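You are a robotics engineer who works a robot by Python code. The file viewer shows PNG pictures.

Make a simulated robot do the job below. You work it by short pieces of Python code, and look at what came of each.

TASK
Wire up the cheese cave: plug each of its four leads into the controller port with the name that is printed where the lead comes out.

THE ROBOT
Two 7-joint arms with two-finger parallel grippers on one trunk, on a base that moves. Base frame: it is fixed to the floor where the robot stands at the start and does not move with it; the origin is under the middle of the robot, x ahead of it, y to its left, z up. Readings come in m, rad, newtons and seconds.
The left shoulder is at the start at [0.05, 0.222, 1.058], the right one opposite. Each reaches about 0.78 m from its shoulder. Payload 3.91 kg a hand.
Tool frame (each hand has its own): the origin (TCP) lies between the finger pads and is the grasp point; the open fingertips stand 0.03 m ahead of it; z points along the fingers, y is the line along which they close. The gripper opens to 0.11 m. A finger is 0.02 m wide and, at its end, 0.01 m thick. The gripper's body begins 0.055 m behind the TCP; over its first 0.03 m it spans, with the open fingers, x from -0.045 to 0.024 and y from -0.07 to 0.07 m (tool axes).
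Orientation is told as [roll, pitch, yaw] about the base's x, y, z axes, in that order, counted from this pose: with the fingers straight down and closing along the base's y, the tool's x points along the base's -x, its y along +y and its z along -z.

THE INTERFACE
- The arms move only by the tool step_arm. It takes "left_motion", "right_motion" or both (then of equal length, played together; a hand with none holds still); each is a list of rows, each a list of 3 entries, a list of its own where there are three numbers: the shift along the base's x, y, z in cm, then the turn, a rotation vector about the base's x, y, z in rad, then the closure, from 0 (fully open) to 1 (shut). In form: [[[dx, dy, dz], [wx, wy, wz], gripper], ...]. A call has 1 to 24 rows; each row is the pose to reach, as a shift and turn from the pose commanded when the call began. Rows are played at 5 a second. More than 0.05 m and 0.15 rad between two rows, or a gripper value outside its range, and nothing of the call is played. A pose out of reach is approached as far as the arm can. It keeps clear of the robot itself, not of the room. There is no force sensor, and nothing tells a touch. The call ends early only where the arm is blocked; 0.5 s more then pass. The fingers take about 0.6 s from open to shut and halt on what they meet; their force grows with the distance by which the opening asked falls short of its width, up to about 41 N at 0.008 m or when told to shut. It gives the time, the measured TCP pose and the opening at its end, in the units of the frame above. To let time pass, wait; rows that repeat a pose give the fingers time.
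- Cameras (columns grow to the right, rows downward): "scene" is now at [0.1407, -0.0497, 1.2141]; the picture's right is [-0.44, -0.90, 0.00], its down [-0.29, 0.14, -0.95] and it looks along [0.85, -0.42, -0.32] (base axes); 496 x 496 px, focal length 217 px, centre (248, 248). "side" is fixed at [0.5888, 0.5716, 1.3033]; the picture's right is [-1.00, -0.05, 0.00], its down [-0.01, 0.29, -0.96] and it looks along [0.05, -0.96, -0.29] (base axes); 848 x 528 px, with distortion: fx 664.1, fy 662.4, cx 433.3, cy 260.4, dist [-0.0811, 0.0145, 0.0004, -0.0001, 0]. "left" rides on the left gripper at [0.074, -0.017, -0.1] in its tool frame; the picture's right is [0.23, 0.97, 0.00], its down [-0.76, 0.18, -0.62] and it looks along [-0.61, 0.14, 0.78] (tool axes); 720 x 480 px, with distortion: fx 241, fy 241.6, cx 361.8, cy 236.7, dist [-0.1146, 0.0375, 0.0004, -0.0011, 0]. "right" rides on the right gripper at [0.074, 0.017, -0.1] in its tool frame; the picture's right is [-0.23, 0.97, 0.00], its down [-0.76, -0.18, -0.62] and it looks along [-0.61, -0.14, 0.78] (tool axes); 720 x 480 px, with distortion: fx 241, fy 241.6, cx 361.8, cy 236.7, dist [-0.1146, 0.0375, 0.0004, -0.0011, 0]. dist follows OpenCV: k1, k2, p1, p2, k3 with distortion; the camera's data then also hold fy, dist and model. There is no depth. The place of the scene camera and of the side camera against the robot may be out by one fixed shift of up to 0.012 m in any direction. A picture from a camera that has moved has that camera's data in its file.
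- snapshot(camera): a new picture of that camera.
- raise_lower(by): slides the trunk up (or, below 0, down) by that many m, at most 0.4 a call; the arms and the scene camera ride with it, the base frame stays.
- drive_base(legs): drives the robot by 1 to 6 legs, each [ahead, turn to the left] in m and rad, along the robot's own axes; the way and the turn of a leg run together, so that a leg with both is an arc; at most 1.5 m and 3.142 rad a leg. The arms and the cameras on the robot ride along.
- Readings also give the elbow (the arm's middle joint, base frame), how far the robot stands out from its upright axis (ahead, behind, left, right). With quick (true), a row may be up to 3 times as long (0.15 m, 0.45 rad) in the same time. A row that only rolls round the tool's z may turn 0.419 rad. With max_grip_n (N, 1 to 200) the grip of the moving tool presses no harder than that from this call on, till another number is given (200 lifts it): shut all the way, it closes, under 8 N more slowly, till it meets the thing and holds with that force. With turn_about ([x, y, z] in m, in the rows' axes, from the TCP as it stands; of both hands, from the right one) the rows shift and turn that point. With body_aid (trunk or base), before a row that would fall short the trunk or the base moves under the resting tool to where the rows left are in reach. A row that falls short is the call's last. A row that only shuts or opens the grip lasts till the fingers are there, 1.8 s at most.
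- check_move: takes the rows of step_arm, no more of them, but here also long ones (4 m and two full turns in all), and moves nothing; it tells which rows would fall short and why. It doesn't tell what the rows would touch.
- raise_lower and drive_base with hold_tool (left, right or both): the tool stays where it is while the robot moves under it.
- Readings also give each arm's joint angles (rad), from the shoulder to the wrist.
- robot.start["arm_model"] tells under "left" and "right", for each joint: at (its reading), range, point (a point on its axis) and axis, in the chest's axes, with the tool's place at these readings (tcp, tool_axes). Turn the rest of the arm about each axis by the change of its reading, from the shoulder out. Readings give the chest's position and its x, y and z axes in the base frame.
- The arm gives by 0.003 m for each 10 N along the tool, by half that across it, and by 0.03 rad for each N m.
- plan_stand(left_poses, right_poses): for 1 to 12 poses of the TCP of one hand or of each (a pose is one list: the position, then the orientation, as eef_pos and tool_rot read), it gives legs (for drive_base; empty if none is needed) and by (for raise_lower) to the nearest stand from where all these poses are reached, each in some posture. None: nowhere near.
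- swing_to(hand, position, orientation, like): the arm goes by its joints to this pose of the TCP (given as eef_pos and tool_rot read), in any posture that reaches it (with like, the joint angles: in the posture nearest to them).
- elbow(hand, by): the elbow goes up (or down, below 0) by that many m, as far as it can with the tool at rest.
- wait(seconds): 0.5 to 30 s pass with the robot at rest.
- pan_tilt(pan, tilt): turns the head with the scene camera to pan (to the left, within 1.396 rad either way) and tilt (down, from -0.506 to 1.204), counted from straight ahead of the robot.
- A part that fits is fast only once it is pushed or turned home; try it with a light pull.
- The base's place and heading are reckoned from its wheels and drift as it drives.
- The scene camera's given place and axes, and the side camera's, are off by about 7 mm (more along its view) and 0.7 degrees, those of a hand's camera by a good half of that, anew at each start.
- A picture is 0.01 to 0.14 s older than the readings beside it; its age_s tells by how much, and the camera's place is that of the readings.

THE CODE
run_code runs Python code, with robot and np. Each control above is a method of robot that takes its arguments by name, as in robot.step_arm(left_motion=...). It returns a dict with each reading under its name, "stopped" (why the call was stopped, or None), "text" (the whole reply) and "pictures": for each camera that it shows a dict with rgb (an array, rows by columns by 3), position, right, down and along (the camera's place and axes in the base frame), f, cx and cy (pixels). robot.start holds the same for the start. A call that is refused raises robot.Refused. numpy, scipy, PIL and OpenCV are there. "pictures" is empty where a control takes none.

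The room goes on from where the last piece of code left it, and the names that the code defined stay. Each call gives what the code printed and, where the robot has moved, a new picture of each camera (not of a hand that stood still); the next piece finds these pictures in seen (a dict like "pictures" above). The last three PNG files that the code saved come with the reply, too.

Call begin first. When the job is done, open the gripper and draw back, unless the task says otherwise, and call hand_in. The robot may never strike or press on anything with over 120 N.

Request:
begin()

```text
The code runs in /workdir/runs/start0.
t: 0.0
left_eef_pos: [0.4035, -0.0033, 1.1803]
left_tool_rot: [0.0, -0.001, 0.001]
left_grip_width: 0.1101
left_joint angles: [2.211, 0.079, -1.422, 1.082, -1.052, 2.011, -1.972]
left_elbow: [0.285, 0.2235, 1.2392]
right_eef_pos: [0.2611, -0.3072, 1.2563]
right_tool_rot: [0.002, 0.002, 0.002]
right_grip_width: 0.1099
right_joint angles: [0.195, 2.545, 0.401, 1.532, -0.496, 2.011, -2.801]
right_elbow: [0.0218, -0.3836, 1.3088]
trunk travel left (down, up): [-0.3, 0.183]
robot x, y, heading: [-0.0041, 0.0023, 0.003]
stands out: [0.449, 0.293, 0.293, 0.453]
chest position: [-0.0006, -0.0002, 1.0575]
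chest axes: [[1.0, 0.0, 0.0], [0.0, 1.0, 0.0], [0.0, 0.0, 1.0]]
head pan, tilt: [-0.457, 0.33]
at 0 s; pictures: scene, right, left, side
```

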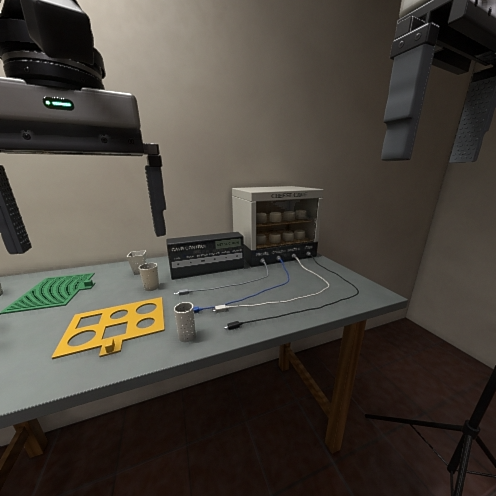

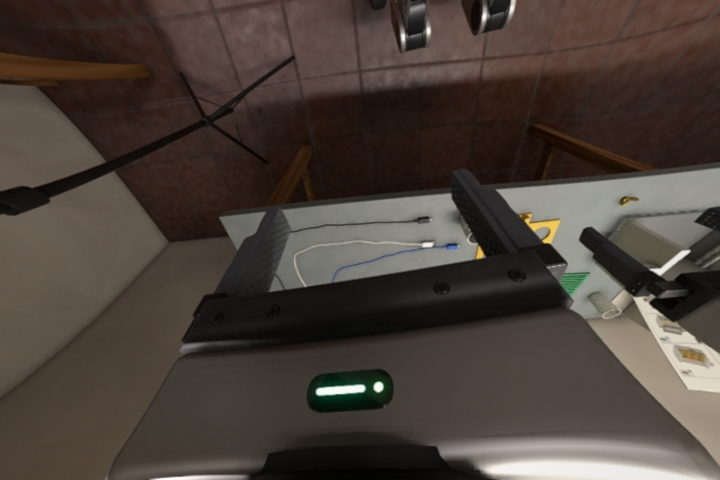

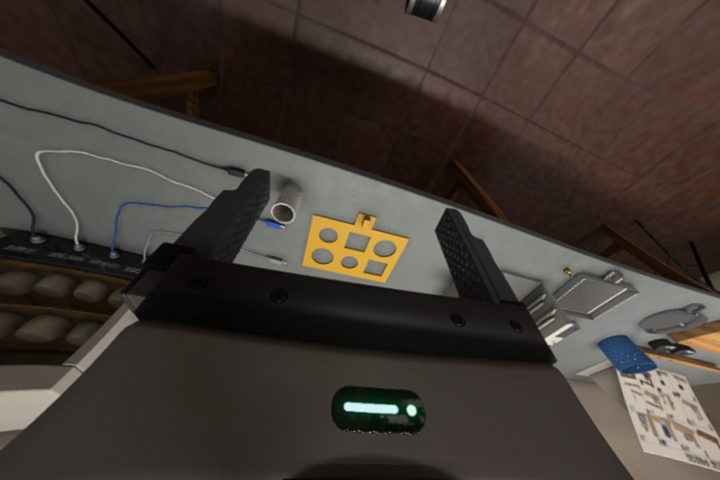

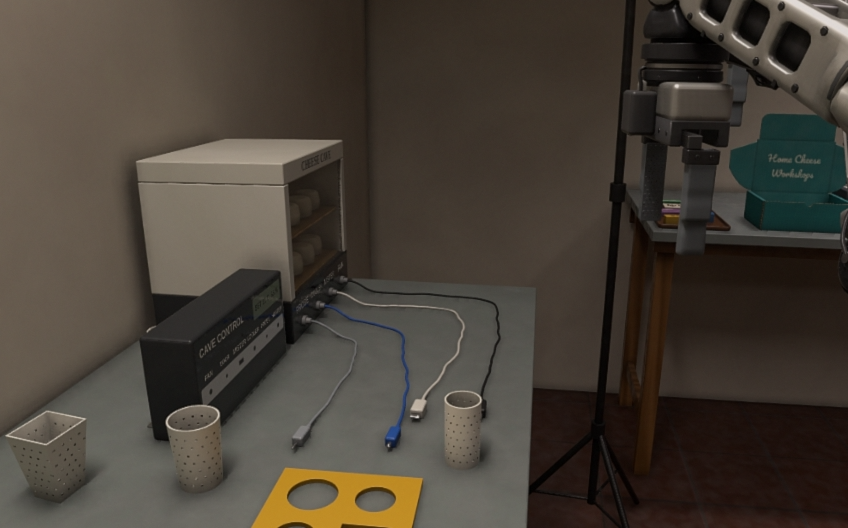

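```python
import cv2, json
from PIL import Image
print(robot.start.keys())
for k,v in robot.start.items():
    if k not in ('pictures','text'): print(k, v)
for k,p in robot.start['pictures'].items():
    print(k, {a:(b if a!='rgb' else b.shape) for a,b in p.items()})
def crop(p,x0,y0,x1,y1,s,name):
    rgb=p['rgb'] if isinstance(p,dict) else p
    im=cv2.resize(np.ascontiguousarray(rgb[y0:y1,x0:x1]),None,fx=s,fy=s,interpolation=cv2.INTER_CUBIC)
    Image.fromarray(im).save(name)
P=robot.start['pictures']
crop(P['side'],120,220,520,480,3,'a.png')
crop(P['scene'],150,170,380,350,5,'b.png')
```

```text
dict_keys(['stopped', 'text', 't', 'left_eef_pos', 'left_tool_rot', 'left_grip_width', 'left_joint angles', 'left_elbow', 'right_eef_pos', 'right_tool_rot', 'right_grip_width', 'right_joint angles', 'right_elbow', 'trunk travel left (down, up)', 'robot x, y, heading', 'stands out', 'chest position', 'chest axes', 'head pan, tilt', 'pictures', 'arm_model'])
stopped None
t 0.0
left_eef_pos [0.4035, -0.0033, 1.1803]
left_tool_rot [0.0, -0.001, 0.001]
left_grip_width 0.1101
left_joint angles [2.211, 0.079, -1.422, 1.082, -1.052, 2.011, -1.972]
left_elbow [0.285, 0.2235, 1.2392]
right_eef_pos [0.2611, -0.3072, 1.2563]
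right_tool_rot [0.002, 0.002, 0.002]
right_grip_width 0.1099
right_joint angles [0.195, 2.545, 0.401, 1.532, -0.496, 2.011, -2.801]
right_elbow [0.0218, -0.3836, 1.3088]
trunk travel left (down, up) [-0.3, 0.183]
robot x, y, heading [-0.0041, 0.0023, 0.003]
stands out [0.449, 0.293, 0.293, 0.453]
chest position [-0.0006, -0.0002, 1.0575]
chest axes [[1.0, 0.0, 0.0], [0.0, 1.0, 0.0], [0.0, 0.0, 1.0]]
head pan, tilt [-0.457, 0.33]
arm_model {'left': {'at': [2.21116, 0.07871, -1.42297, 1.08141, -1.05261, 2.00992, -1.97152], 'range': [[-1.15192, 2.96706], [-0.40143, 2.56563], [-2.56563, 2.56563], [0.03491, 2.51327], [-2.86234, 2.86234], [-2.00713, 2.00713], [-3.00197, 3.00197]], 'point': [[0.05, 0.1578, 0.0], [0.05, 0.2222, 0.0], [0.1214, 0.2293, 0.0532], [0.2874, 0.2259, 0.1805], [0.3343, 0.1598, 0.2287], [0.4035, -0.0034, 0.312], [0.4035, -0.0034, 0.257]], 'axis': [[0.0, -1.0, 0.0], [-0.5974, 0.0, 0.8019], [-0.7994, -0.0787, -0.5956], [0.6002, -0.1469, -0.7862], [-0.3533, 0.8333, -0.4253], [0.9207, 0.3903, 0.0], [-0.0001, 0.0001, 1.0]], 'slides': [False, False, False, False, False, False, False], 'tcp': [0.4035, -0.0034, 0.122], 'tool_axes': [[-1.0, -0.0002, -0.0001], [-0.0002, 1.0, -0.0001], [0.0001, -0.0001, -1.0]]}, 'right': {'at': [0.19495, 2.54452, 0.40177, 1.53275, -0.49515, 2.00992, -2.80178], 'range': [[-1.15192, 2.96706], [-0.40143, 2.56563], [-2.56563, 2.56563], [0.03491, 2.51327], [-2.86234, 2.86234], [-2.00713, 2.00713], [-3.00197, 3.00197]], 'point': [[0.05, -0.1578, 0.0], [0.05, -0.2222, 0.0], [0.0357, -0.2724, 0.0724], [0.0195, -0.3831, 0.2493], [0.0943, -0.3667, 0.3044], [0.2615, -0.3076, 0.3876], [0.2614, -0.3075, 0.3326]], 'axis': [[0.0, -1.0, 0.0], [-0.981, 0.0, -0.1938], [-0.1603, -0.5622, 0.8113], [-0.484, 0.7611, 0.4318], [0.8536, 0.3018, 0.4247], [-0.3342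, 0.9425, 0.0019], [-0.0011, 0.0016, -1.0]], 'slides': [False, False, False, False, False, False, False], 'tcp': [0.2613, -0.3073, 0.1976], 'tool_axes': [[-1.0, -0.0009, 0.0011], [-0.0009, 1.0, 0.0016], [-0.0011, 0.0016, -1.0]]}}
scene {'position': array([ 0.1407, -0.0497,  1.2141]), 'right': array([-0.4417, -0.8972,  0.    ]), 'down': array([-0.2902,  0.1429, -0.9462]), 'along': array([ 0.8489, -0.418 , -0.3235]), 'f': 217.2, 'cx': 248.0, 'cy': 248.0, 'age_s': 0.046, 'rgb': (496, 496, 3)}
right {'position': array([ 0.1872, -0.2897,  1.3558]), 'right': array([2.266e-01, 9.740e-01, 2.000e-04]), 'down': array([ 0.7624, -0.1774,  0.6223]), 'along': array([ 0.6061, -0.1408, -0.7828]), 'f': 241.0, 'cx': 361.8, 'cy': 236.7, 'fy': 241.6, 'dist': array([-0.1146,  0.0375,  0.0004, -0.0011,  0.    ]), 'model': 'radial', 'age_s': 0.038, 'rgb': (480, 720, 3)}
left {'position': array([ 0.3302, -0.02  ,  1.28  ]), 'right': array([-2.274e-01,  9.738e-01, -1.000e-04]), 'down': array([0.7616, 0.1778, 0.6232]), 'along': array([ 0.6069,  0.1417, -0.7821]), 'f': 241.0, 'cx': 361.8, 'cy': 236.7, 'fy': 241.6, 'dist': array([-0.1146,  0.0375,  0.0004, -0.0011,  0.    ]), 'model': 'radial', 'age_s': 0.056, 'rgb': (480, 720, 3)}
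side {'position': array([0.5888, 0.5716, 1.3033]), 'right': array([-0.9988, -0.048 ,  0.    ]), 'down': array([-0.0139,  0.2887, -0.9573]), 'along': array([ 0.046 , -0.9562, -0.2891]), 'f': 664.1, 'cx': 433.3, 'cy': 260.4, 'fy': 662.4, 'dist': array([-0.0811,  0.0145,  0.0004, -0.0001,  0.    ]), 'model': 'radial', 'age_s': 0.064, 'rgb': (528, 848, 3)}
at 0 s; pictures: a.png, b.png
```

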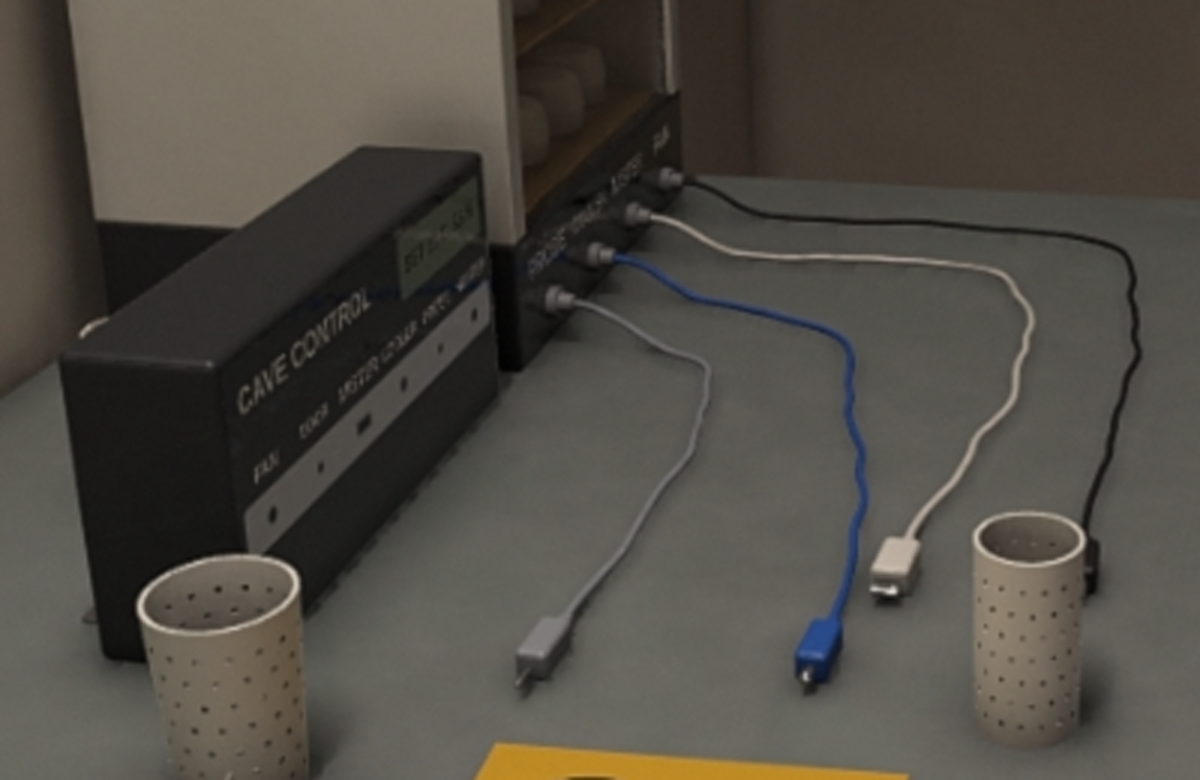

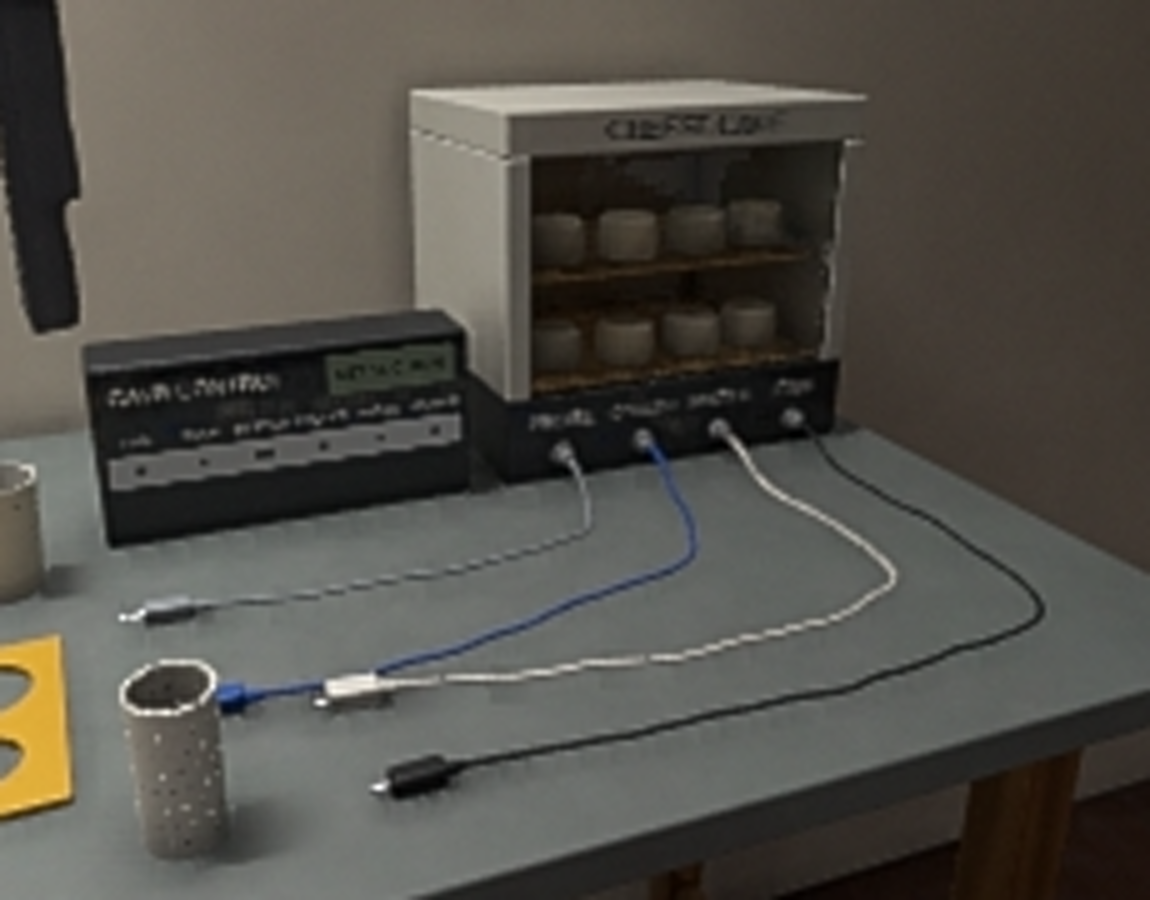

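```python
from scipy.spatial.transform import Rotation as Rot
def Kof(p):
    return np.array([[p['f'],0,p['cx']],[0,p.get('fy',p['f']),p['cy']],[0,0,1.]]), np.array(p.get('dist',np.zeros(5)),float)
def Rof(p):
    M=np.array([p['right'],p['down'],p['along']],float)
    U,S,Vt=np.linalg.svd(M); return U@Vt
def ray(p,u,v):
    K,D=Kof(p)
    n=cv2.undistortPointsIter(np.array([[[u,v]]],float),K,D,None,None,(3,100,1e-10))[0,0]
    d=Rof(p).T@np.array([n[0],n[1],1.]); return np.array(p['position'],float),d/np.linalg.norm(d)
def proj(p,X):
    K,D=Kof(p); X=np.atleast_2d(np.array(X,float))
    c=(X-np.array(p['position']))@Rof(p).T
    uv,_=cv2.projectPoints(c,np.zeros(3),np.zeros(3),K,D); return uv[:,0,:].squeeze()
def tri(obs):
    A=np.zeros((3,3));b=np.zeros(3);rs=[]
    for p,u,v in obs:
        o,d=ray(p,u,v);M=np.eye(3)-np.outer(d,d);A+=M;b+=M@o;rs.append((o,M))
    X=np.linalg.solve(A,b); return X,[round(float(np.linalg.norm(M@(X-o))),4) for o,M in rs]
def onplane(p,u,v,val,ax=2):
    o,d=ray(p,u,v); return o+d*(val-o[ax])/d[ax]
np.set_printoptions(precision=4,suppress=True,linewidth=150)
S=lambda x,y:(P['side'],120+x/3,220+y/3)
C=lambda x,y:(P['scene'],150+x/5,170+y/5)
pts={'grey plug':(S(543,645),C(168,610)),'white plug':(S(895,562),C(352,687)),'port1':(S(272,514),C(141,470)),'port3':(S(364,424),C(264,454)),'port6':(S(474,314),C(435,430)),
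'ctl TL':(S(215,365),C(88,372)),'ctl TR':(S(480,155),C(465,331)),'out1':(S(555,298),C(562,453)),'out4':(S(668,178),C(793,417)),'cup top':(S(1029,537),C(168,685)),'cave TL':((P['side'],285,165),C(510,115))}
for k,o in pts.items(): print(k,*tri(o))
```

```text
grey plug [ 0.7858 -0.137   0.8569] [0.0034, 0.0034]
white plug [ 0.6458 -0.2122  0.8597] [0.0016, 0.0016]
port1 [ 0.8981 -0.1438  0.9102] [0.0032, 0.0032]
port3 [ 0.8877 -0.2307  0.9104] [0.003, 0.003]
port6 [ 0.8732 -0.3627  0.9113] [0.0022, 0.0022]
ctl TL [ 0.9026 -0.117   0.9878] [0.0042, 0.0042]
ctl TR [ 0.8718 -0.3886  0.989 ] [0.0023, 0.0023]
out1 [ 0.8578 -0.4691  0.8781] [0.0019, 0.0019]
out4 [ 0.8329 -0.6901  0.8794] [0.0003, 0.0003]
cup top [ 0.5862 -0.1067  0.9301] [0.0028, 0.0028]
cave TL [ 0.8629 -0.4218  1.1499] [0.0021, 0.0021]
at 0 s; pictures: none, as the robot has not moved
```

```python
ims=[];LOOK={}
for pan,tilt in [(0,0.6),(0,1.2),(-1.1,0.8),(1.0,0.7)]:
    r=robot.pan_tilt(pan=pan,tilt=tilt)
    p=robot.snapshot(camera='scene')['pictures']['scene']; LOOK[(pan,tilt)]=p
    ims.append(p['rgb'])
print(r['text'])
im=np.vstack([np.hstack(ims[:2]),np.hstack(ims[2:])])
Image.fromarray(cv2.resize(im,None,fx=1.4,fy=1.4,interpolation=cv2.INTER_CUBIC)).save('a.png')
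for uv in [(535,290),(528,520),(350,278)]: print(onplane(P['side'],*uv,0.85))
for uv in [(409,299),(0,417),(200,358)]: print(onplane(P['scene'],*uv,0.85))
robot.pan_tilt(pan=-0.3,tilt=0.5)
```

```text
t: 6.8
left_eef_pos: [0.4035, -0.0033, 1.1803]
left_tool_rot: [0.0, -0.001, 0.001]
left_grip_width: 0.1101
left_joint angles: [2.211, 0.079, -1.422, 1.082, -1.052, 2.011, -1.972]
left_elbow: [0.285, 0.2235, 1.2392]
right_eef_pos: [0.2611, -0.3072, 1.2563]
right_tool_rot: [0.002, 0.002, 0.002]
right_grip_width: 0.1099
right_joint angles: [0.195, 2.545, 0.401, 1.532, -0.496, 2.011, -2.801]
right_elbow: [0.0218, -0.3836, 1.3088]
trunk travel left (down, up): [-0.3, 0.183]
robot x, y, heading: [-0.0041, 0.0023, 0.003]
stands out: [0.448, 0.293, 0.293, 0.453]
chest position: [-0.0006, -0.0002, 1.0575]
chest axes: [[1.0, 0.0, 0.0], [0.0, 1.0, 0.0], [0.0, 0.0, 1.0]]
head pan, tilt: [1.0, 0.698]
[ 0.4414 -0.7267  0.85  ]
[ 0.5184 -0.0029  0.85  ]
[ 0.8353 -0.7867  0.85  ]
[ 0.4432 -0.7499  0.85  ]
[0.5281 0.1968 0.85  ]
[ 0.5034 -0.1165  0.85  ]
at 9 s; pictures: scene, side, a.png
```

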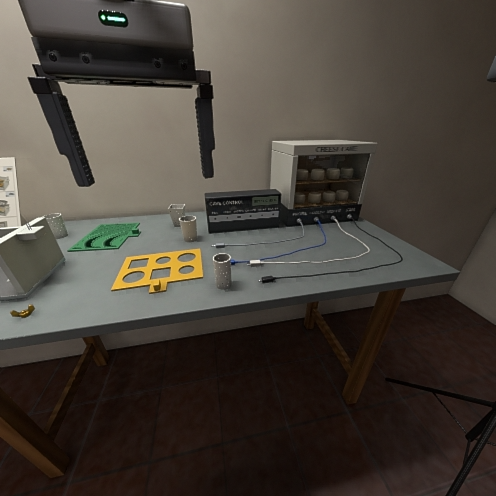

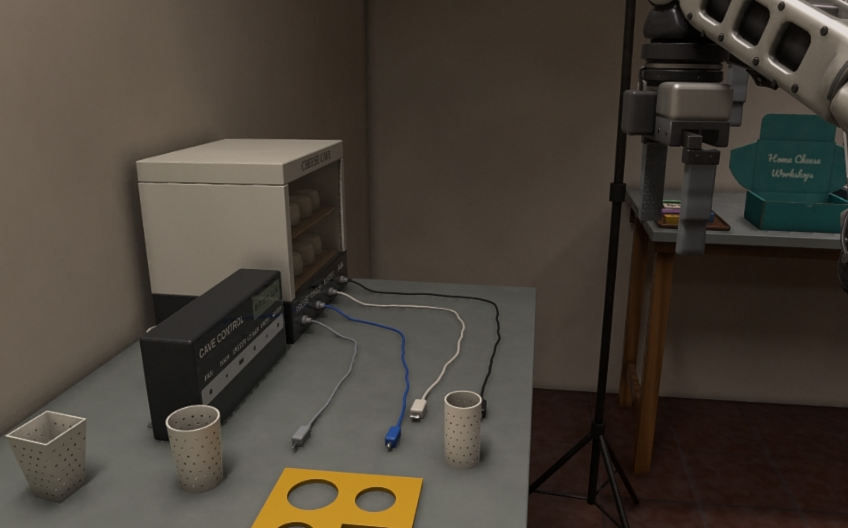

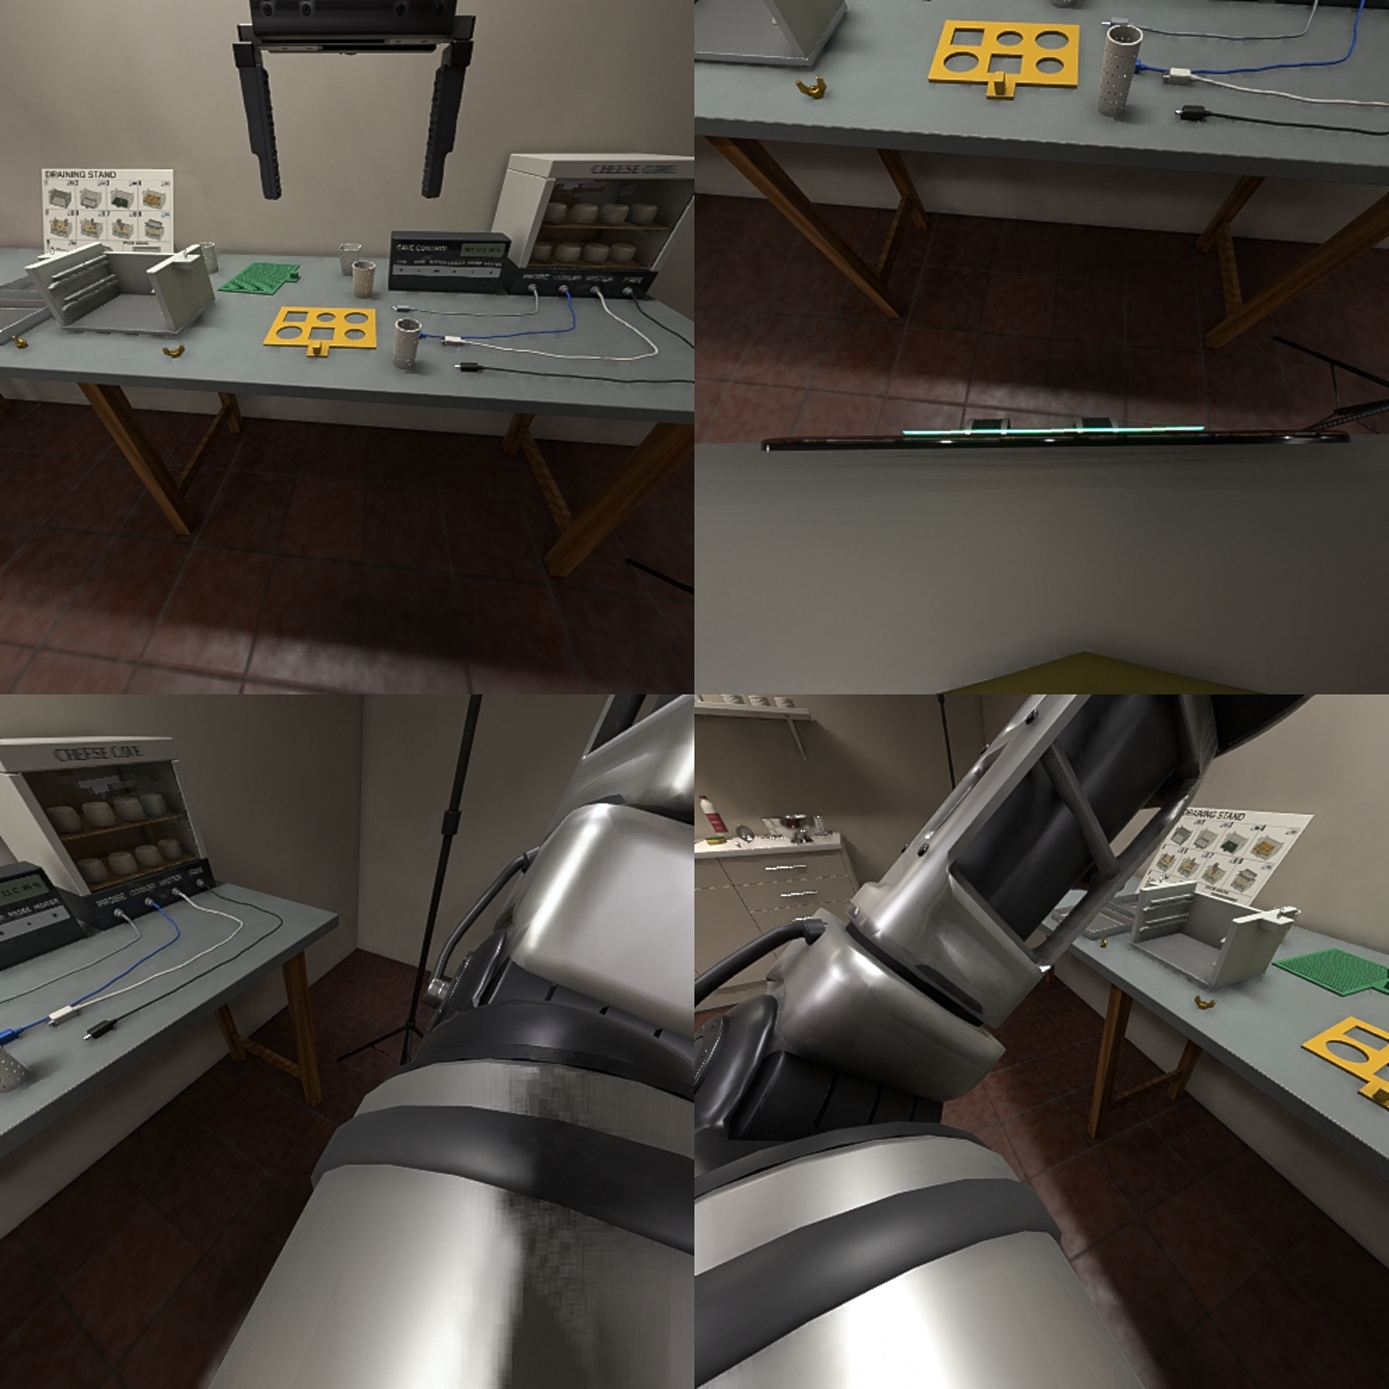

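```python
for uv in [(293,59),(268,163),(182,73)]: print('tripod',onplane(P['right'],*uv,0.0))
print('tripod',onplane(P['scene'],366,416,0),'leg',onplane(P['scene'],333,452,0))
p=LOOK[(0,0.6)]
print('legs',onplane(p,187/1.4,533/1.4,0),onplane(p,556/1.4,574/1.4,0))
p=LOOK[(0,1.2)]
print(p['position'],'chest edge at .85',onplane(p,248,428/1.4,0.85),onplane(p,248,428/1.4,0.0))
AM=robot.start['arm_model']
def fk(hand,q,full=False):
    m=AM[hand];R=np.eye(3);t=np.zeros(3);pts=[]
    for a,pt,ax,qq in zip(m['at'],m['point'],m['axis'],q):
        ax=np.array(ax)/np.linalg.norm(ax);pt=np.array(pt)
        pts.append(R@pt+t)
        Ri=Rot.from_rotvec(ax*(qq-a)).as_matrix()
        t=R@(pt-Ri@pt)+t;R=R@Ri
    pos=R@np.array(m['tcp'])+t;Rt=R@np.array(m['tool_axes']).T
    return (pos,Rt,np.array(pts)) if full else (pos,Rt)
R0=np.diag([-1.,1,-1])
def rpy2R(r): return Rot.from_euler('xyz',r).as_matrix()@R0
def R2rpy(R): return Rot.from_matrix(R@R0.T).as_euler('xyz')
def toolR(yaw,tilt,camtop):
    # fingers point toward heading yaw, tilted from straight down by tilt
    h=np.array([np.cos(yaw),np.sin(yaw),0]);up=np.array([0,0,1.])
    z=h*np.sin(tilt)-up*np.cos(tilt);x=h*np.cos(tilt)+up*np.sin(tilt)
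    if not camtop:x=-x
    return np.array([x,np.cross(z,x),z]).T
from scipy.optimize import least_squares
def ik(hand,pos,R,chest,hd,q0,w=0.01):
    Rc=Rot.from_euler('z',hd).as_matrix();pc=Rc.T@(np.array(pos)-chest);Rt=Rc.T@R
    rg=np.array(AM[hand]['range']);lo=rg[:,0]+0.05;hi=rg[:,1]-0.05
    q0=np.clip(q0,lo+1e-3,hi-1e-3)
    def f(q):
        p,Rr=fk(hand,q);return np.r_[(p-pc)*5,Rot.from_matrix(Rr@Rt.T).as_rotvec(),w*(q-q0)]
    s=least_squares(f,q0,bounds=(lo,hi),max_nfev=60)
    e=f(s.x);pts=fk(hand,s.x,True)[2]@Rc.T+chest
    return s.x,np.linalg.norm(e[:6]),pts[3]
rng=np.random.default_rng(0)
def iks(hand,pos,R,chest,hd,n=12):
    rg=np.array(AM[hand]['range']);out=[]
    for i in range(n):
        q,e,el=ik(hand,pos,R,chest,hd,rng.uniform(rg[:,0],rg[:,1]),0.002)
        if e<0.005: out.append((q,el,min((q-rg[:,0]).min(),(rg[:,1]-q).min())))
    return sorted(out,key=lambda a:-a[2])
ch=np.array([0.23,-0.15,1.18])
for name,pos,yaw in [('black',(0.55,-0.24,0.875),1.47),('grey',(0.785,-0.155,0.875),1.47),('p1',(0.85,-0.14,0.93),-0.11),('p5',(0.83,-0.315,0.93),-0.11)]:
    for ct in (True,False):
        print(name,ct)
        for q,el,m in iks('right',pos,toolR(yaw,0.7,ct),ch,-0.11,10)[:3]: print('  ',q.round(2),el.round(2),round(m,2))
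```

```text
tripod [ 0.1222 -0.6068  0.    ]
tripod [ 0.5708 -0.9473  0.    ]
tripod [ 0.0332 -1.1627  0.    ]
tripod [ 0.583  -0.9641  0.    ] leg [ 0.5448 -0.6855 -0.    ]
legs [0.6795 0.5836 0.    ] [ 0.5517 -0.6899  0.    ]
[ 0.1031 -0.0001  1.1324] chest edge at .85 [ 0.1344 -0.0001  0.85  ] [ 0.2286 -0.0002  0.    ]
black True
   [ 0.32  0.63 -0.69  2.11 -1.99  1.32 -0.68] [ 0.33 -0.55  0.95] 0.41
   [ 0.36  0.66 -0.74  2.11 -1.97  1.28 -0.66] [ 0.34 -0.56  0.96] 0.41
   [ 0.61  0.81 -1.05  2.11 -1.87  1.05 -0.57] [ 0.36 -0.59  1.01] 0.41
black False
   [ 0.26  0.56 -0.61  2.11  1.12 -1.39 -0.71] [ 0.32 -0.53  0.94] 0.41
   [ 0.95  0.88 -1.46  2.11 -1.78  0.81  2.65] [ 0.4  -0.61  1.06] 0.35
   [ 0.08  0.21 -0.3   2.11  0.9  -1.74 -0.92] [ 0.29 -0.44  0.89] 0.27
grey True
   [ 0.92 -0.05 -0.63  0.85 -2.06  1.34 -1.13] [ 0.5  -0.38  1.01] 0.35
grey False
   [ 1.18  0.12 -1.36  0.85  1.79 -1.02 -1.09] [ 0.53 -0.42  1.07] 0.52
   [ 1.16  0.12 -1.32  0.85 -1.4   1.04  2.06] [ 0.53 -0.42  1.07] 0.52
   [ 1.15  0.11 -1.3   0.85  1.73 -1.05 -1.08] [ 0.53 -0.42  1.06] 0.52
p1 True
   [ 1.35 -0.14 -1.59  0.9  -2.42  1.15  1.24] [ 0.54 -0.35  1.12] 0.26
   [ 1.47 -0.16 -1.82  0.9  -2.21  1.06  1.33] [ 0.55 -0.34  1.14] 0.24
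   [ 1.71 -0.29 -2.35  0.9   1.43 -0.8  -1.68] [ 0.54 -0.31  1.2 ] 0.11
p1 False
   [ 1.53 -0.18 -1.96  0.9  -2.09  1.   -1.76] [ 0.55 -0.34  1.16] 0.22
   [ 1.12 -0.19 -1.14  0.9   0.32 -1.26  1.02] [ 0.53 -0.33  1.06] 0.21
   [ 1.69 -0.28 -2.31  0.9   1.39 -0.82  1.46] [ 0.55 -0.31  1.2 ] 0.13
p5 True
   [ 1.53  0.4  -1.86  1.42 -2.28  0.98  1.34] [ 0.52 -0.51  1.16] 0.58
   [ 1.21  0.42 -1.38  1.42 -2.51  1.19  1.1 ] [ 0.51 -0.51  1.09] 0.35
   [ 1.85  0.21 -2.4   1.42 -2.04  0.67  1.62] [ 0.53 -0.46  1.25] 0.17
p5 False
   [ 0.93  0.3  -0.92  1.42  0.37 -1.33  0.82] [ 0.48 -0.47  1.02] 0.67
   [ 1.58  0.39 -1.94  1.42 -2.25  0.94 -1.76] [ 0.53 -0.5   1.18] 0.62
   [ 1.61  0.37 -1.99  1.42  0.92 -0.92  1.41] [ 0.53 -0.5   1.18] 0.57
at 9 s; pictures: none, as the robot has not moved
```

```python
r=robot.raise_lower(by=0.10)
r=robot.drive_base(legs=[[0,-0.465],[0.27,0],[0,0.352]])
print(r['text'])
r=robot.pan_tilt(pan=-0.15,tilt=0.6)
ST=r
```

```text
t: 14.9
left_eef_pos: [0.6416, -0.1597, 1.2798]
left_tool_rot: [-0.001, -0.001, -0.103]
left_grip_width: 0.1101
left_joint angles: [2.215, 0.075, -1.421, 1.07, -1.052, 2.016, -1.976]
left_elbow: [0.5481, 0.0786, 1.3351]
right_eef_pos: [0.4681, -0.4492, 1.3541]
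right_tool_rot: [0.001, 0.003, -0.101]
right_grip_width: 0.1099
right_joint angles: [0.19, 2.546, 0.408, 1.52, -0.496, 2.019, -2.803]
right_elbow: [0.2227, -0.4971, 1.4067]
trunk travel left (down, up): [-0.397, 0.085]
robot x, y, heading: [0.2382, -0.1134, -0.105]
stands out: [0.448, 0.293, 0.293, 0.453]
chest position: [0.2412, -0.1165, 1.1545]
chest axes: [[0.9948, -0.1015, 0.0002], [0.1015, 0.9948, 0.0002], [-0.0002, -0.0001, 1.0]]
head pan, tilt: [-0.302, 0.499]
at 16 s; pictures: scene, right, left, side
```

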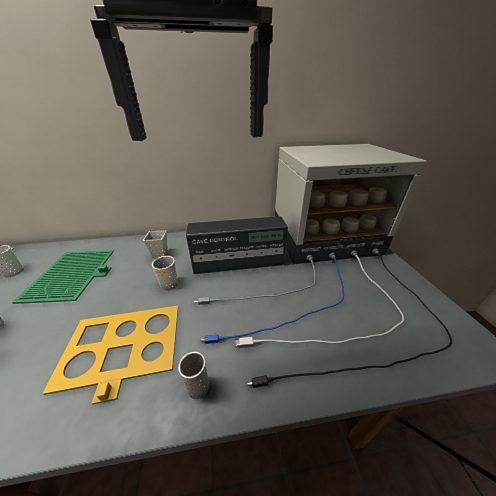

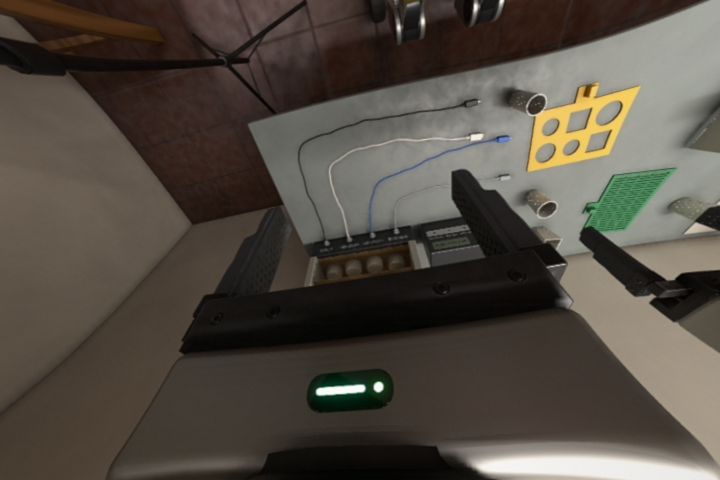

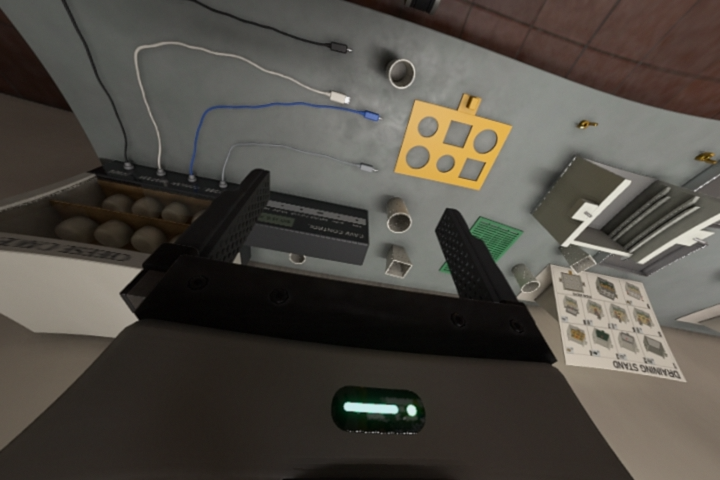

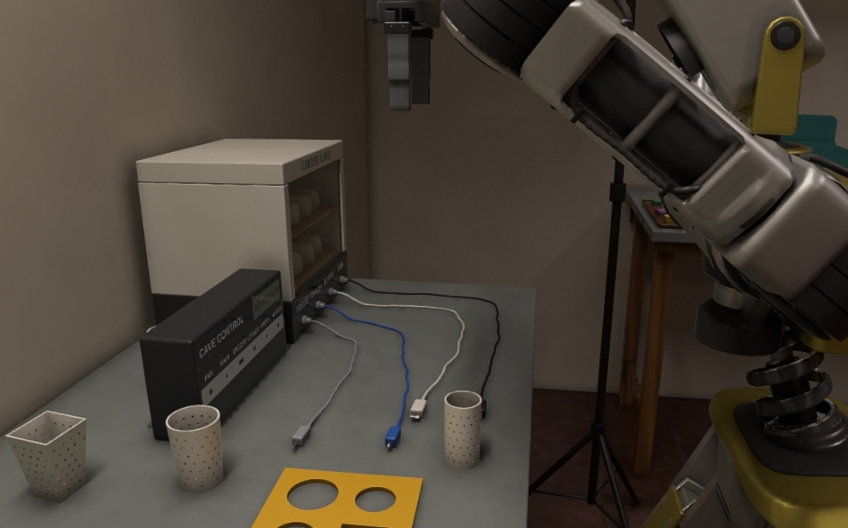

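```python
GR={'left':0.0,'right':0.0}
def pose(hand,r=None):
    r=r or ST; return np.array(r[hand+'_eef_pos']),rpy2R(r[hand+'_tool_rot'])
def upd(r):
    global ST; ST=r
    if r['stopped']: print('STOPPED:',r['stopped'])
    return r
def show(hand):
    p,R=pose(hand);print(hand,p,'rpy',R2rpy(R),'w',ST[hand+'_grip_width'],'q',np.array(ST[hand+'_joint angles']).round(2),'el',ST[hand+'_elbow'],'chest z',ST['chest position'][2])
def rel(hand,d=(0,0,0),w=(0,0,0),g=None,step=0.025,astep=0.1,hold=0,n=None,**kw):
    d=np.array(d,float);w=np.array(w,float)
    if g is not None: GR[hand]=float(g)
    N=n or max(1,int(np.ceil(max(np.linalg.norm(d)/step,np.linalg.norm(w)/astep))))
    done=0
    while done<N:
        k=min(24-hold,N-done)
        rows=[[(d*100*(i+1)/N).tolist(),(w*(i+1)/N).tolist(),GR[hand]] for i in range(k)]
        done+=k
        if done==N: rows+= [rows[-1]]*hold
        r=upd(robot.step_arm(**{hand+'_motion':rows},**kw))
        if r['stopped']: break
    return r
def goto(hand,pos,R=None,**kw):
    p,Rc=pose(hand)
    w=np.zeros(3) if R is None else Rot.from_matrix(R@Rc.T).as_rotvec()
    r=rel(hand,np.array(pos)-p,w,**kw)
    p2,R2=pose(hand);e=np.linalg.norm(p2-pos)
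    if e>0.003: print('pos err',p2-pos)
    return r
def swing(hand,pos,R,like=None):
    kw={} if like is None else {'like':[float(a) for a in like]}
    return upd(robot.swing_to(hand=hand,position=[float(a) for a in pos],orientation=R2rpy(R).tolist(),**kw))
def snap(c):
    r=robot.snapshot(camera=c);p=r['pictures'][c]
    if c in('left','right'): p['tcp'],p['R']=pose(c, r if c+'_eef_pos' in r else None)
    return p
r=goto('left',[0.58,0.18,1.25]);show('left')
r=swing('right',[0.58,-0.35,1.18],toolR(-0.11,0.7,True),like=[1.2,0.9,-1.5,1.9,-2.2,1.0,1.0]);show('right')
print(r['text'])
```

```text
pos err [-0.0002 -0.003   0.0014]
left [0.5798 0.177  1.2514] rpy [-0.002 -0.001 -0.103] w 0.1101 q [ 2.88  1.07 -2.19  1.78 -0.88  2.02 -2.46] el [0.3907, 0.3444, 1.3061] chest z 1.1545
right [ 0.5806 -0.349   1.1799] rpy [-0.004  0.702  3.031] w 0.1099 q [ 1.98  1.02 -1.23  2.38 -1.61  1.75  1.33] el [0.3958, -0.6004, 1.2306] chest z 1.1549
t: 24.5
left_eef_pos: [0.5798, 0.177, 1.2513]
left_tool_rot: [-0.001, -0.001, -0.103]
left_grip_width: 0.1101
left_joint angles: [2.894, 1.061, -2.206, 1.784, -0.883, 2.009, -2.463]
left_elbow: [0.3872, 0.3461, 1.3062]
right_eef_pos: [0.5806, -0.349, 1.1799]
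right_tool_rot: [-0.004, 0.702, 3.031]
right_grip_width: 0.1099
right_joint angles: [1.984, 1.025, -1.225, 2.377, -1.606, 1.749, 1.33]
right_elbow: [0.3958, -0.6004, 1.2306]
trunk travel left (down, up): [-0.397, 0.085]
robot x, y, heading: [0.2382, -0.1134, -0.105]
stands out: [0.39, 0.293, 0.545, 0.531]
chest position: [0.2414, -0.1163, 1.1549]
chest axes: [[0.9949, -0.101, -0.0001], [0.101, 0.9949, -0.0001], [0.0001, 0.0001, 1.0]]
head pan, tilt: [-0.15, 0.602]
at 24 s; pictures: scene, right, left, side
```

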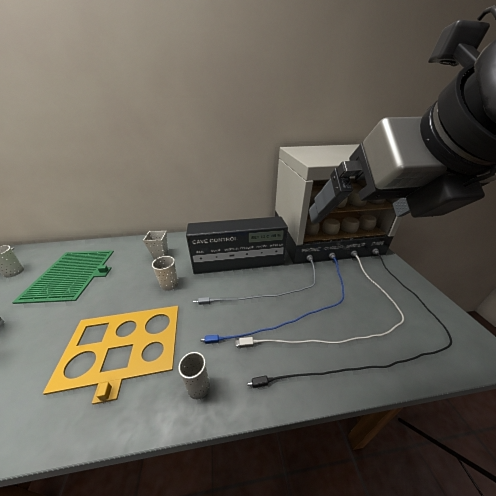

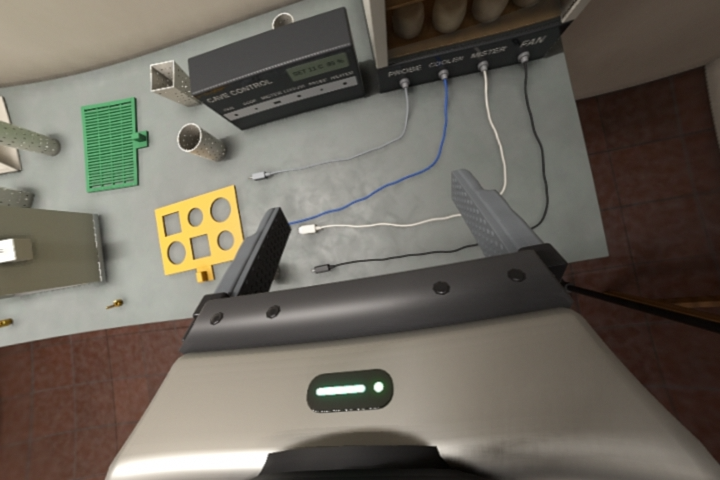

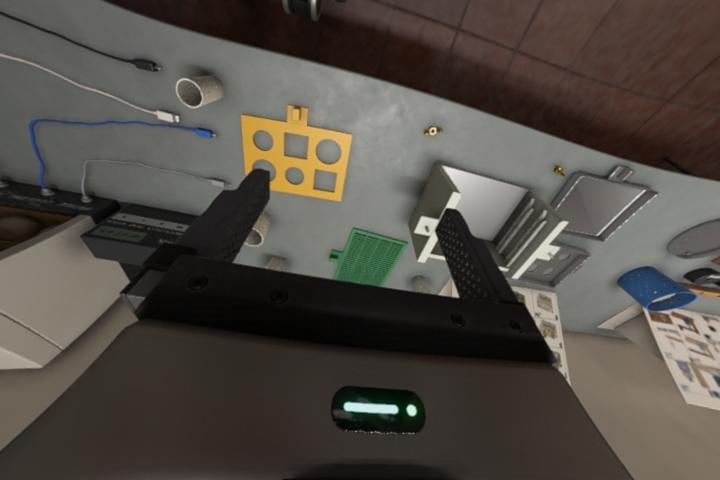

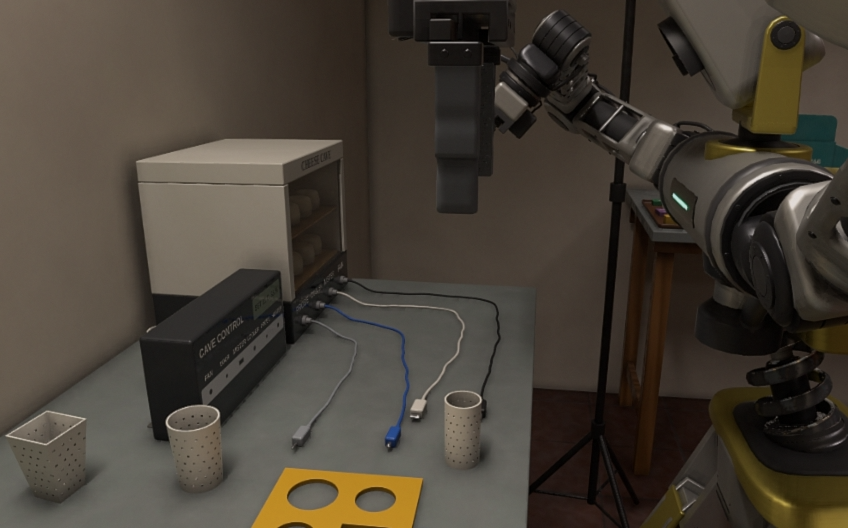

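```python
V=[]
goto('right',[0.76,-0.27,1.03],toolR(-0.11,0.9,True));show('right')
V.append(snap('right'))
goto('right',[0.80,-0.26,0.95],toolR(-0.11,1.05,True));show('right')
V.append(snap('right'))
print({k:v for k,v in V[-1].items() if k!='rgb'})
crop(V[1],120,0,600,260,3,'a.png')
```

```text
right [ 0.7589 -0.2678  1.0292] rpy [0.003 0.897 3.032] w 0.1099 q [ 1.57  0.61 -1.61  1.98 -2.48  1.4   1.48] el [0.5059, -0.5216, 1.1631] chest z 1.1609
right [ 0.8011 -0.2621  0.9507] rpy [-0.005  1.053  3.028] w 0.1099 q [ 1.4   0.52 -1.76  1.78 -2.87  1.23  1.65] el [0.517, -0.5001, 1.1164] chest z 1.1642
{'position': array([ 0.7489, -0.2738,  1.0659]), 'right': array([-0.2197, -0.955 , -0.1994]), 'down': array([-0.8937,  0.2789, -0.3515]), 'along': array([ 0.3913,  0.1009, -0.9147]), 'f': 241.0, 'cx': 361.8, 'cy': 236.7, 'fy': 241.6, 'dist': array([-0.1146,  0.0375,  0.0004, -0.0011,  0.    ]), 'model': 'radial', 'age_s': 0.028, 'tcp': array([ 0.8011, -0.2621,  0.9507]), 'R': array([[ 0.4918, -0.109 ,  0.8639],
       [-0.0561, -0.994 , -0.0935],
       [ 0.8689, -0.0025, -0.495 ]])}
at 28 s; pictures: scene, right, side, a.png
```

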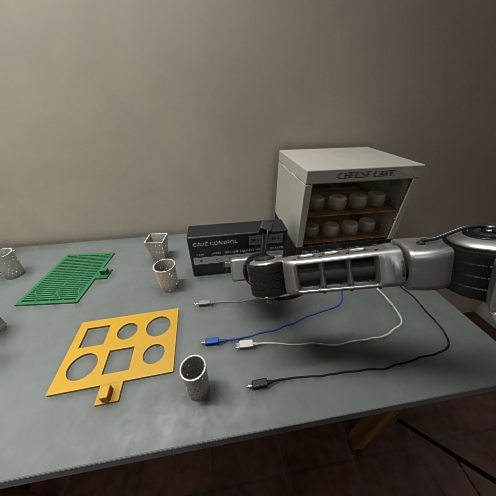

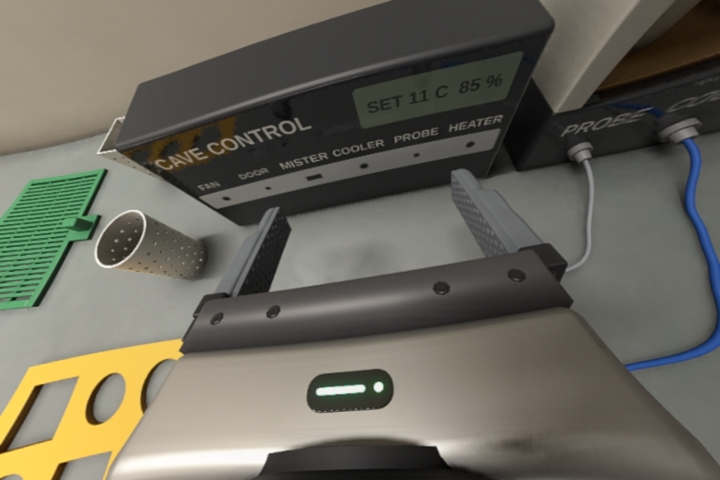

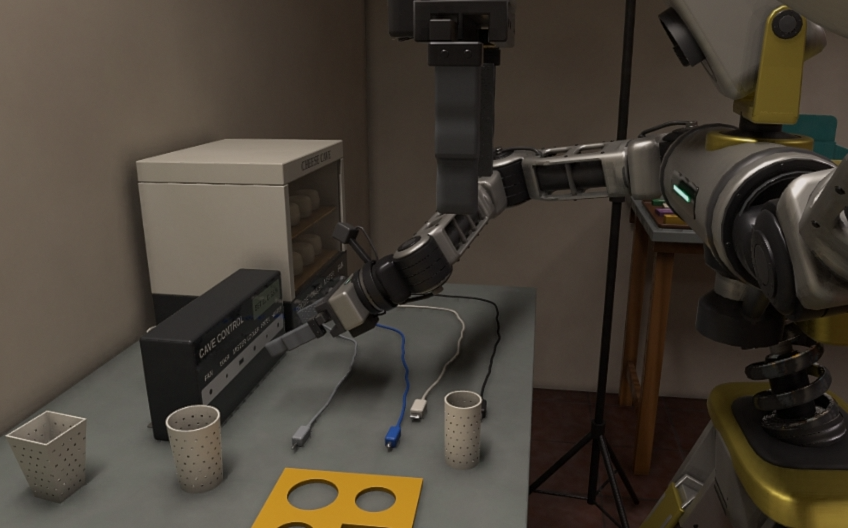

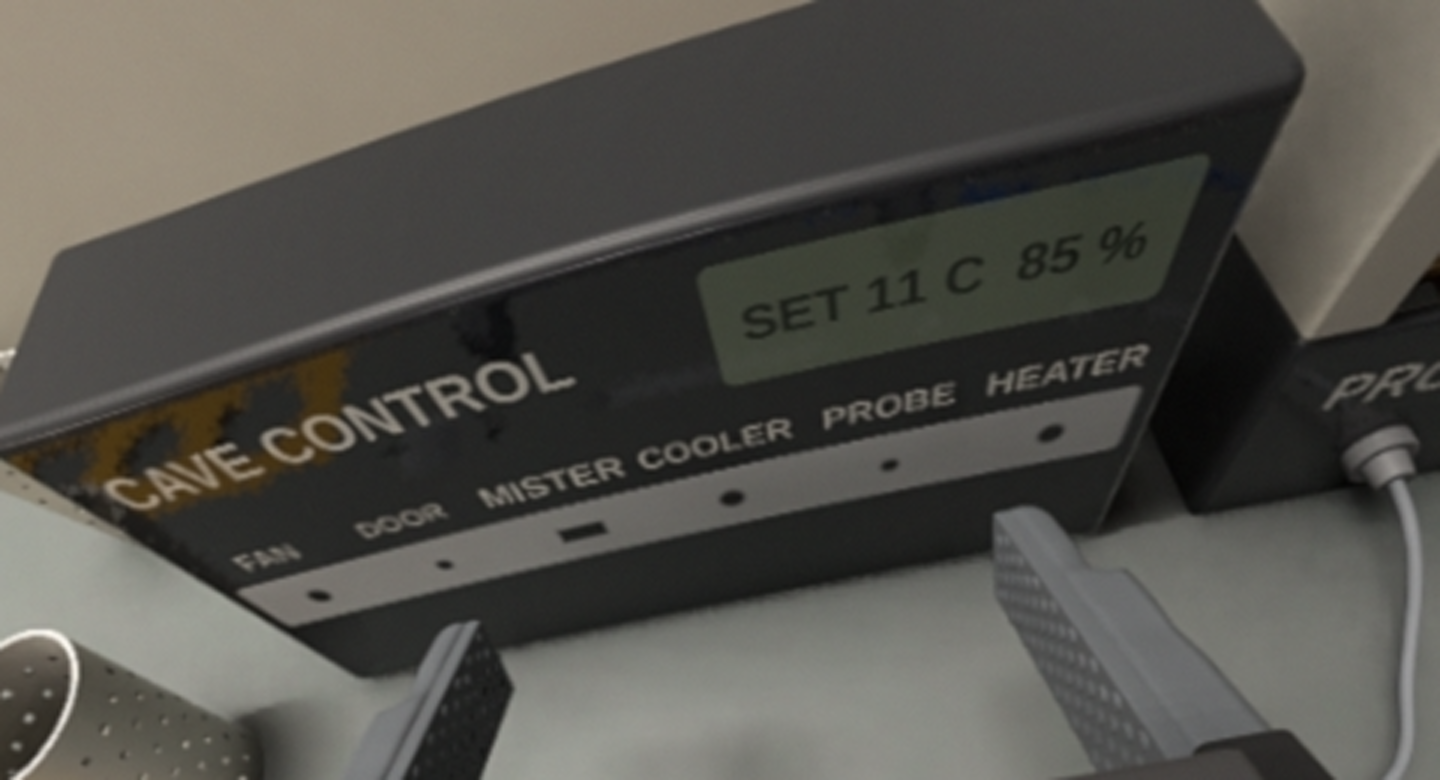

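```python
def rollz(R,a): return R@Rot.from_euler('z',a).as_matrix()
views=[([0.81,-0.20,0.95],toolR(0.1,0.8,True)),
([0.80,-0.22,0.97],rollz(toolR(0.35,0.9,True),0.4)),
([0.79,-0.27,0.97],rollz(toolR(0.0,0.9,True),-0.45)),
([0.80,-0.29,0.94],toolR(-0.3,0.85,True)),
([0.81,-0.26,0.93],toolR(-0.11,0.7,True)),
([0.77,-0.26,0.94],toolR(-0.11,1.15,True)),
([0.76,-0.30,0.95],toolR(0.5,0.9,True)),
([0.80,-0.24,0.98],rollz(toolR(-0.11,0.8,True),0.55)),
]
for pos,R in views:
    r=goto('right',pos,R);show('right')
    if r['stopped']: break
    robot.wait(seconds=0.5) ; upd(robot.wait(seconds=0.5))
    V.append(snap('right'))
ims=[v['rgb'][:300] for v in V]
Image.fromarray(np.vstack([np.hstack(ims[i:i+2]) for i in range(0,len(ims)-1,2)])).save('a.png')
```

```text
right [ 0.8094 -0.2003  0.951 ] rpy [ 0.006  0.796 -3.037] w 0.1099 q [ 1.47  0.38 -1.7   1.61 -2.45  1.08  1.3 ] el [0.5392, -0.4628, 1.1313] chest z 1.1642
right [ 0.8002 -0.221   0.9687] rpy [-0.454  0.805  2.896] w 0.1099 q [ 1.43  0.58 -1.62  1.75 -2.46  0.87  1.45] el [0.5053, -0.5142, 1.121] chest z 1.1569
right [ 0.7907 -0.27    0.9693] rpy [ 0.501  0.79  -2.481] w 0.1099 q [ 1.61  0.59 -1.86  1.84 -2.55  1.08  1.08] el [0.5103, -0.5165, 1.1643] chest z 1.1569
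right [ 0.7991 -0.2892  0.941 ] rpy [0.005 0.848 2.845] w 0.1099 q [ 1.44  0.49 -1.7   1.7  -2.58  1.35  1.6 ] el [0.5232, -0.494, 1.1168] chest z 1.1569
right [ 0.8091 -0.2588  0.9307] rpy [0.001 0.698 3.034] w 0.1099 q [ 1.44  0.45 -1.66  1.58 -2.37  1.19  1.34] el [0.5275, -0.4821, 1.1205] chest z 1.1569
right [ 0.7712 -0.2622  0.94  ] rpy [-0.003  1.148  3.034] w 0.1099 q [ 1.81  0.33 -2.34  1.91 -2.86  1.24  2.23] el [0.5385, -0.451, 1.2109] chest z 1.1543
pos err [ 0.0091  0.0323 -0.005 ]
right [ 0.7691 -0.2677  0.945 ] rpy [ 0.037  1.094 -3.103] w 0.1099 q [ 1.99  0.24 -2.55  1.94 -2.86  1.03  2.38] el [0.5347, -0.4298, 1.2593] chest z 1.156
right [ 0.8    -0.2397  0.9778] rpy [-0.491  0.651  2.312] w 0.1099 q [ 1.85  0.35 -2.07  1.7  -2.23  1.04  2.22] el [0.5349, -0.4558, 1.2266] chest z 1.1562
at 50 s; pictures: scene, right, side, a.png
```

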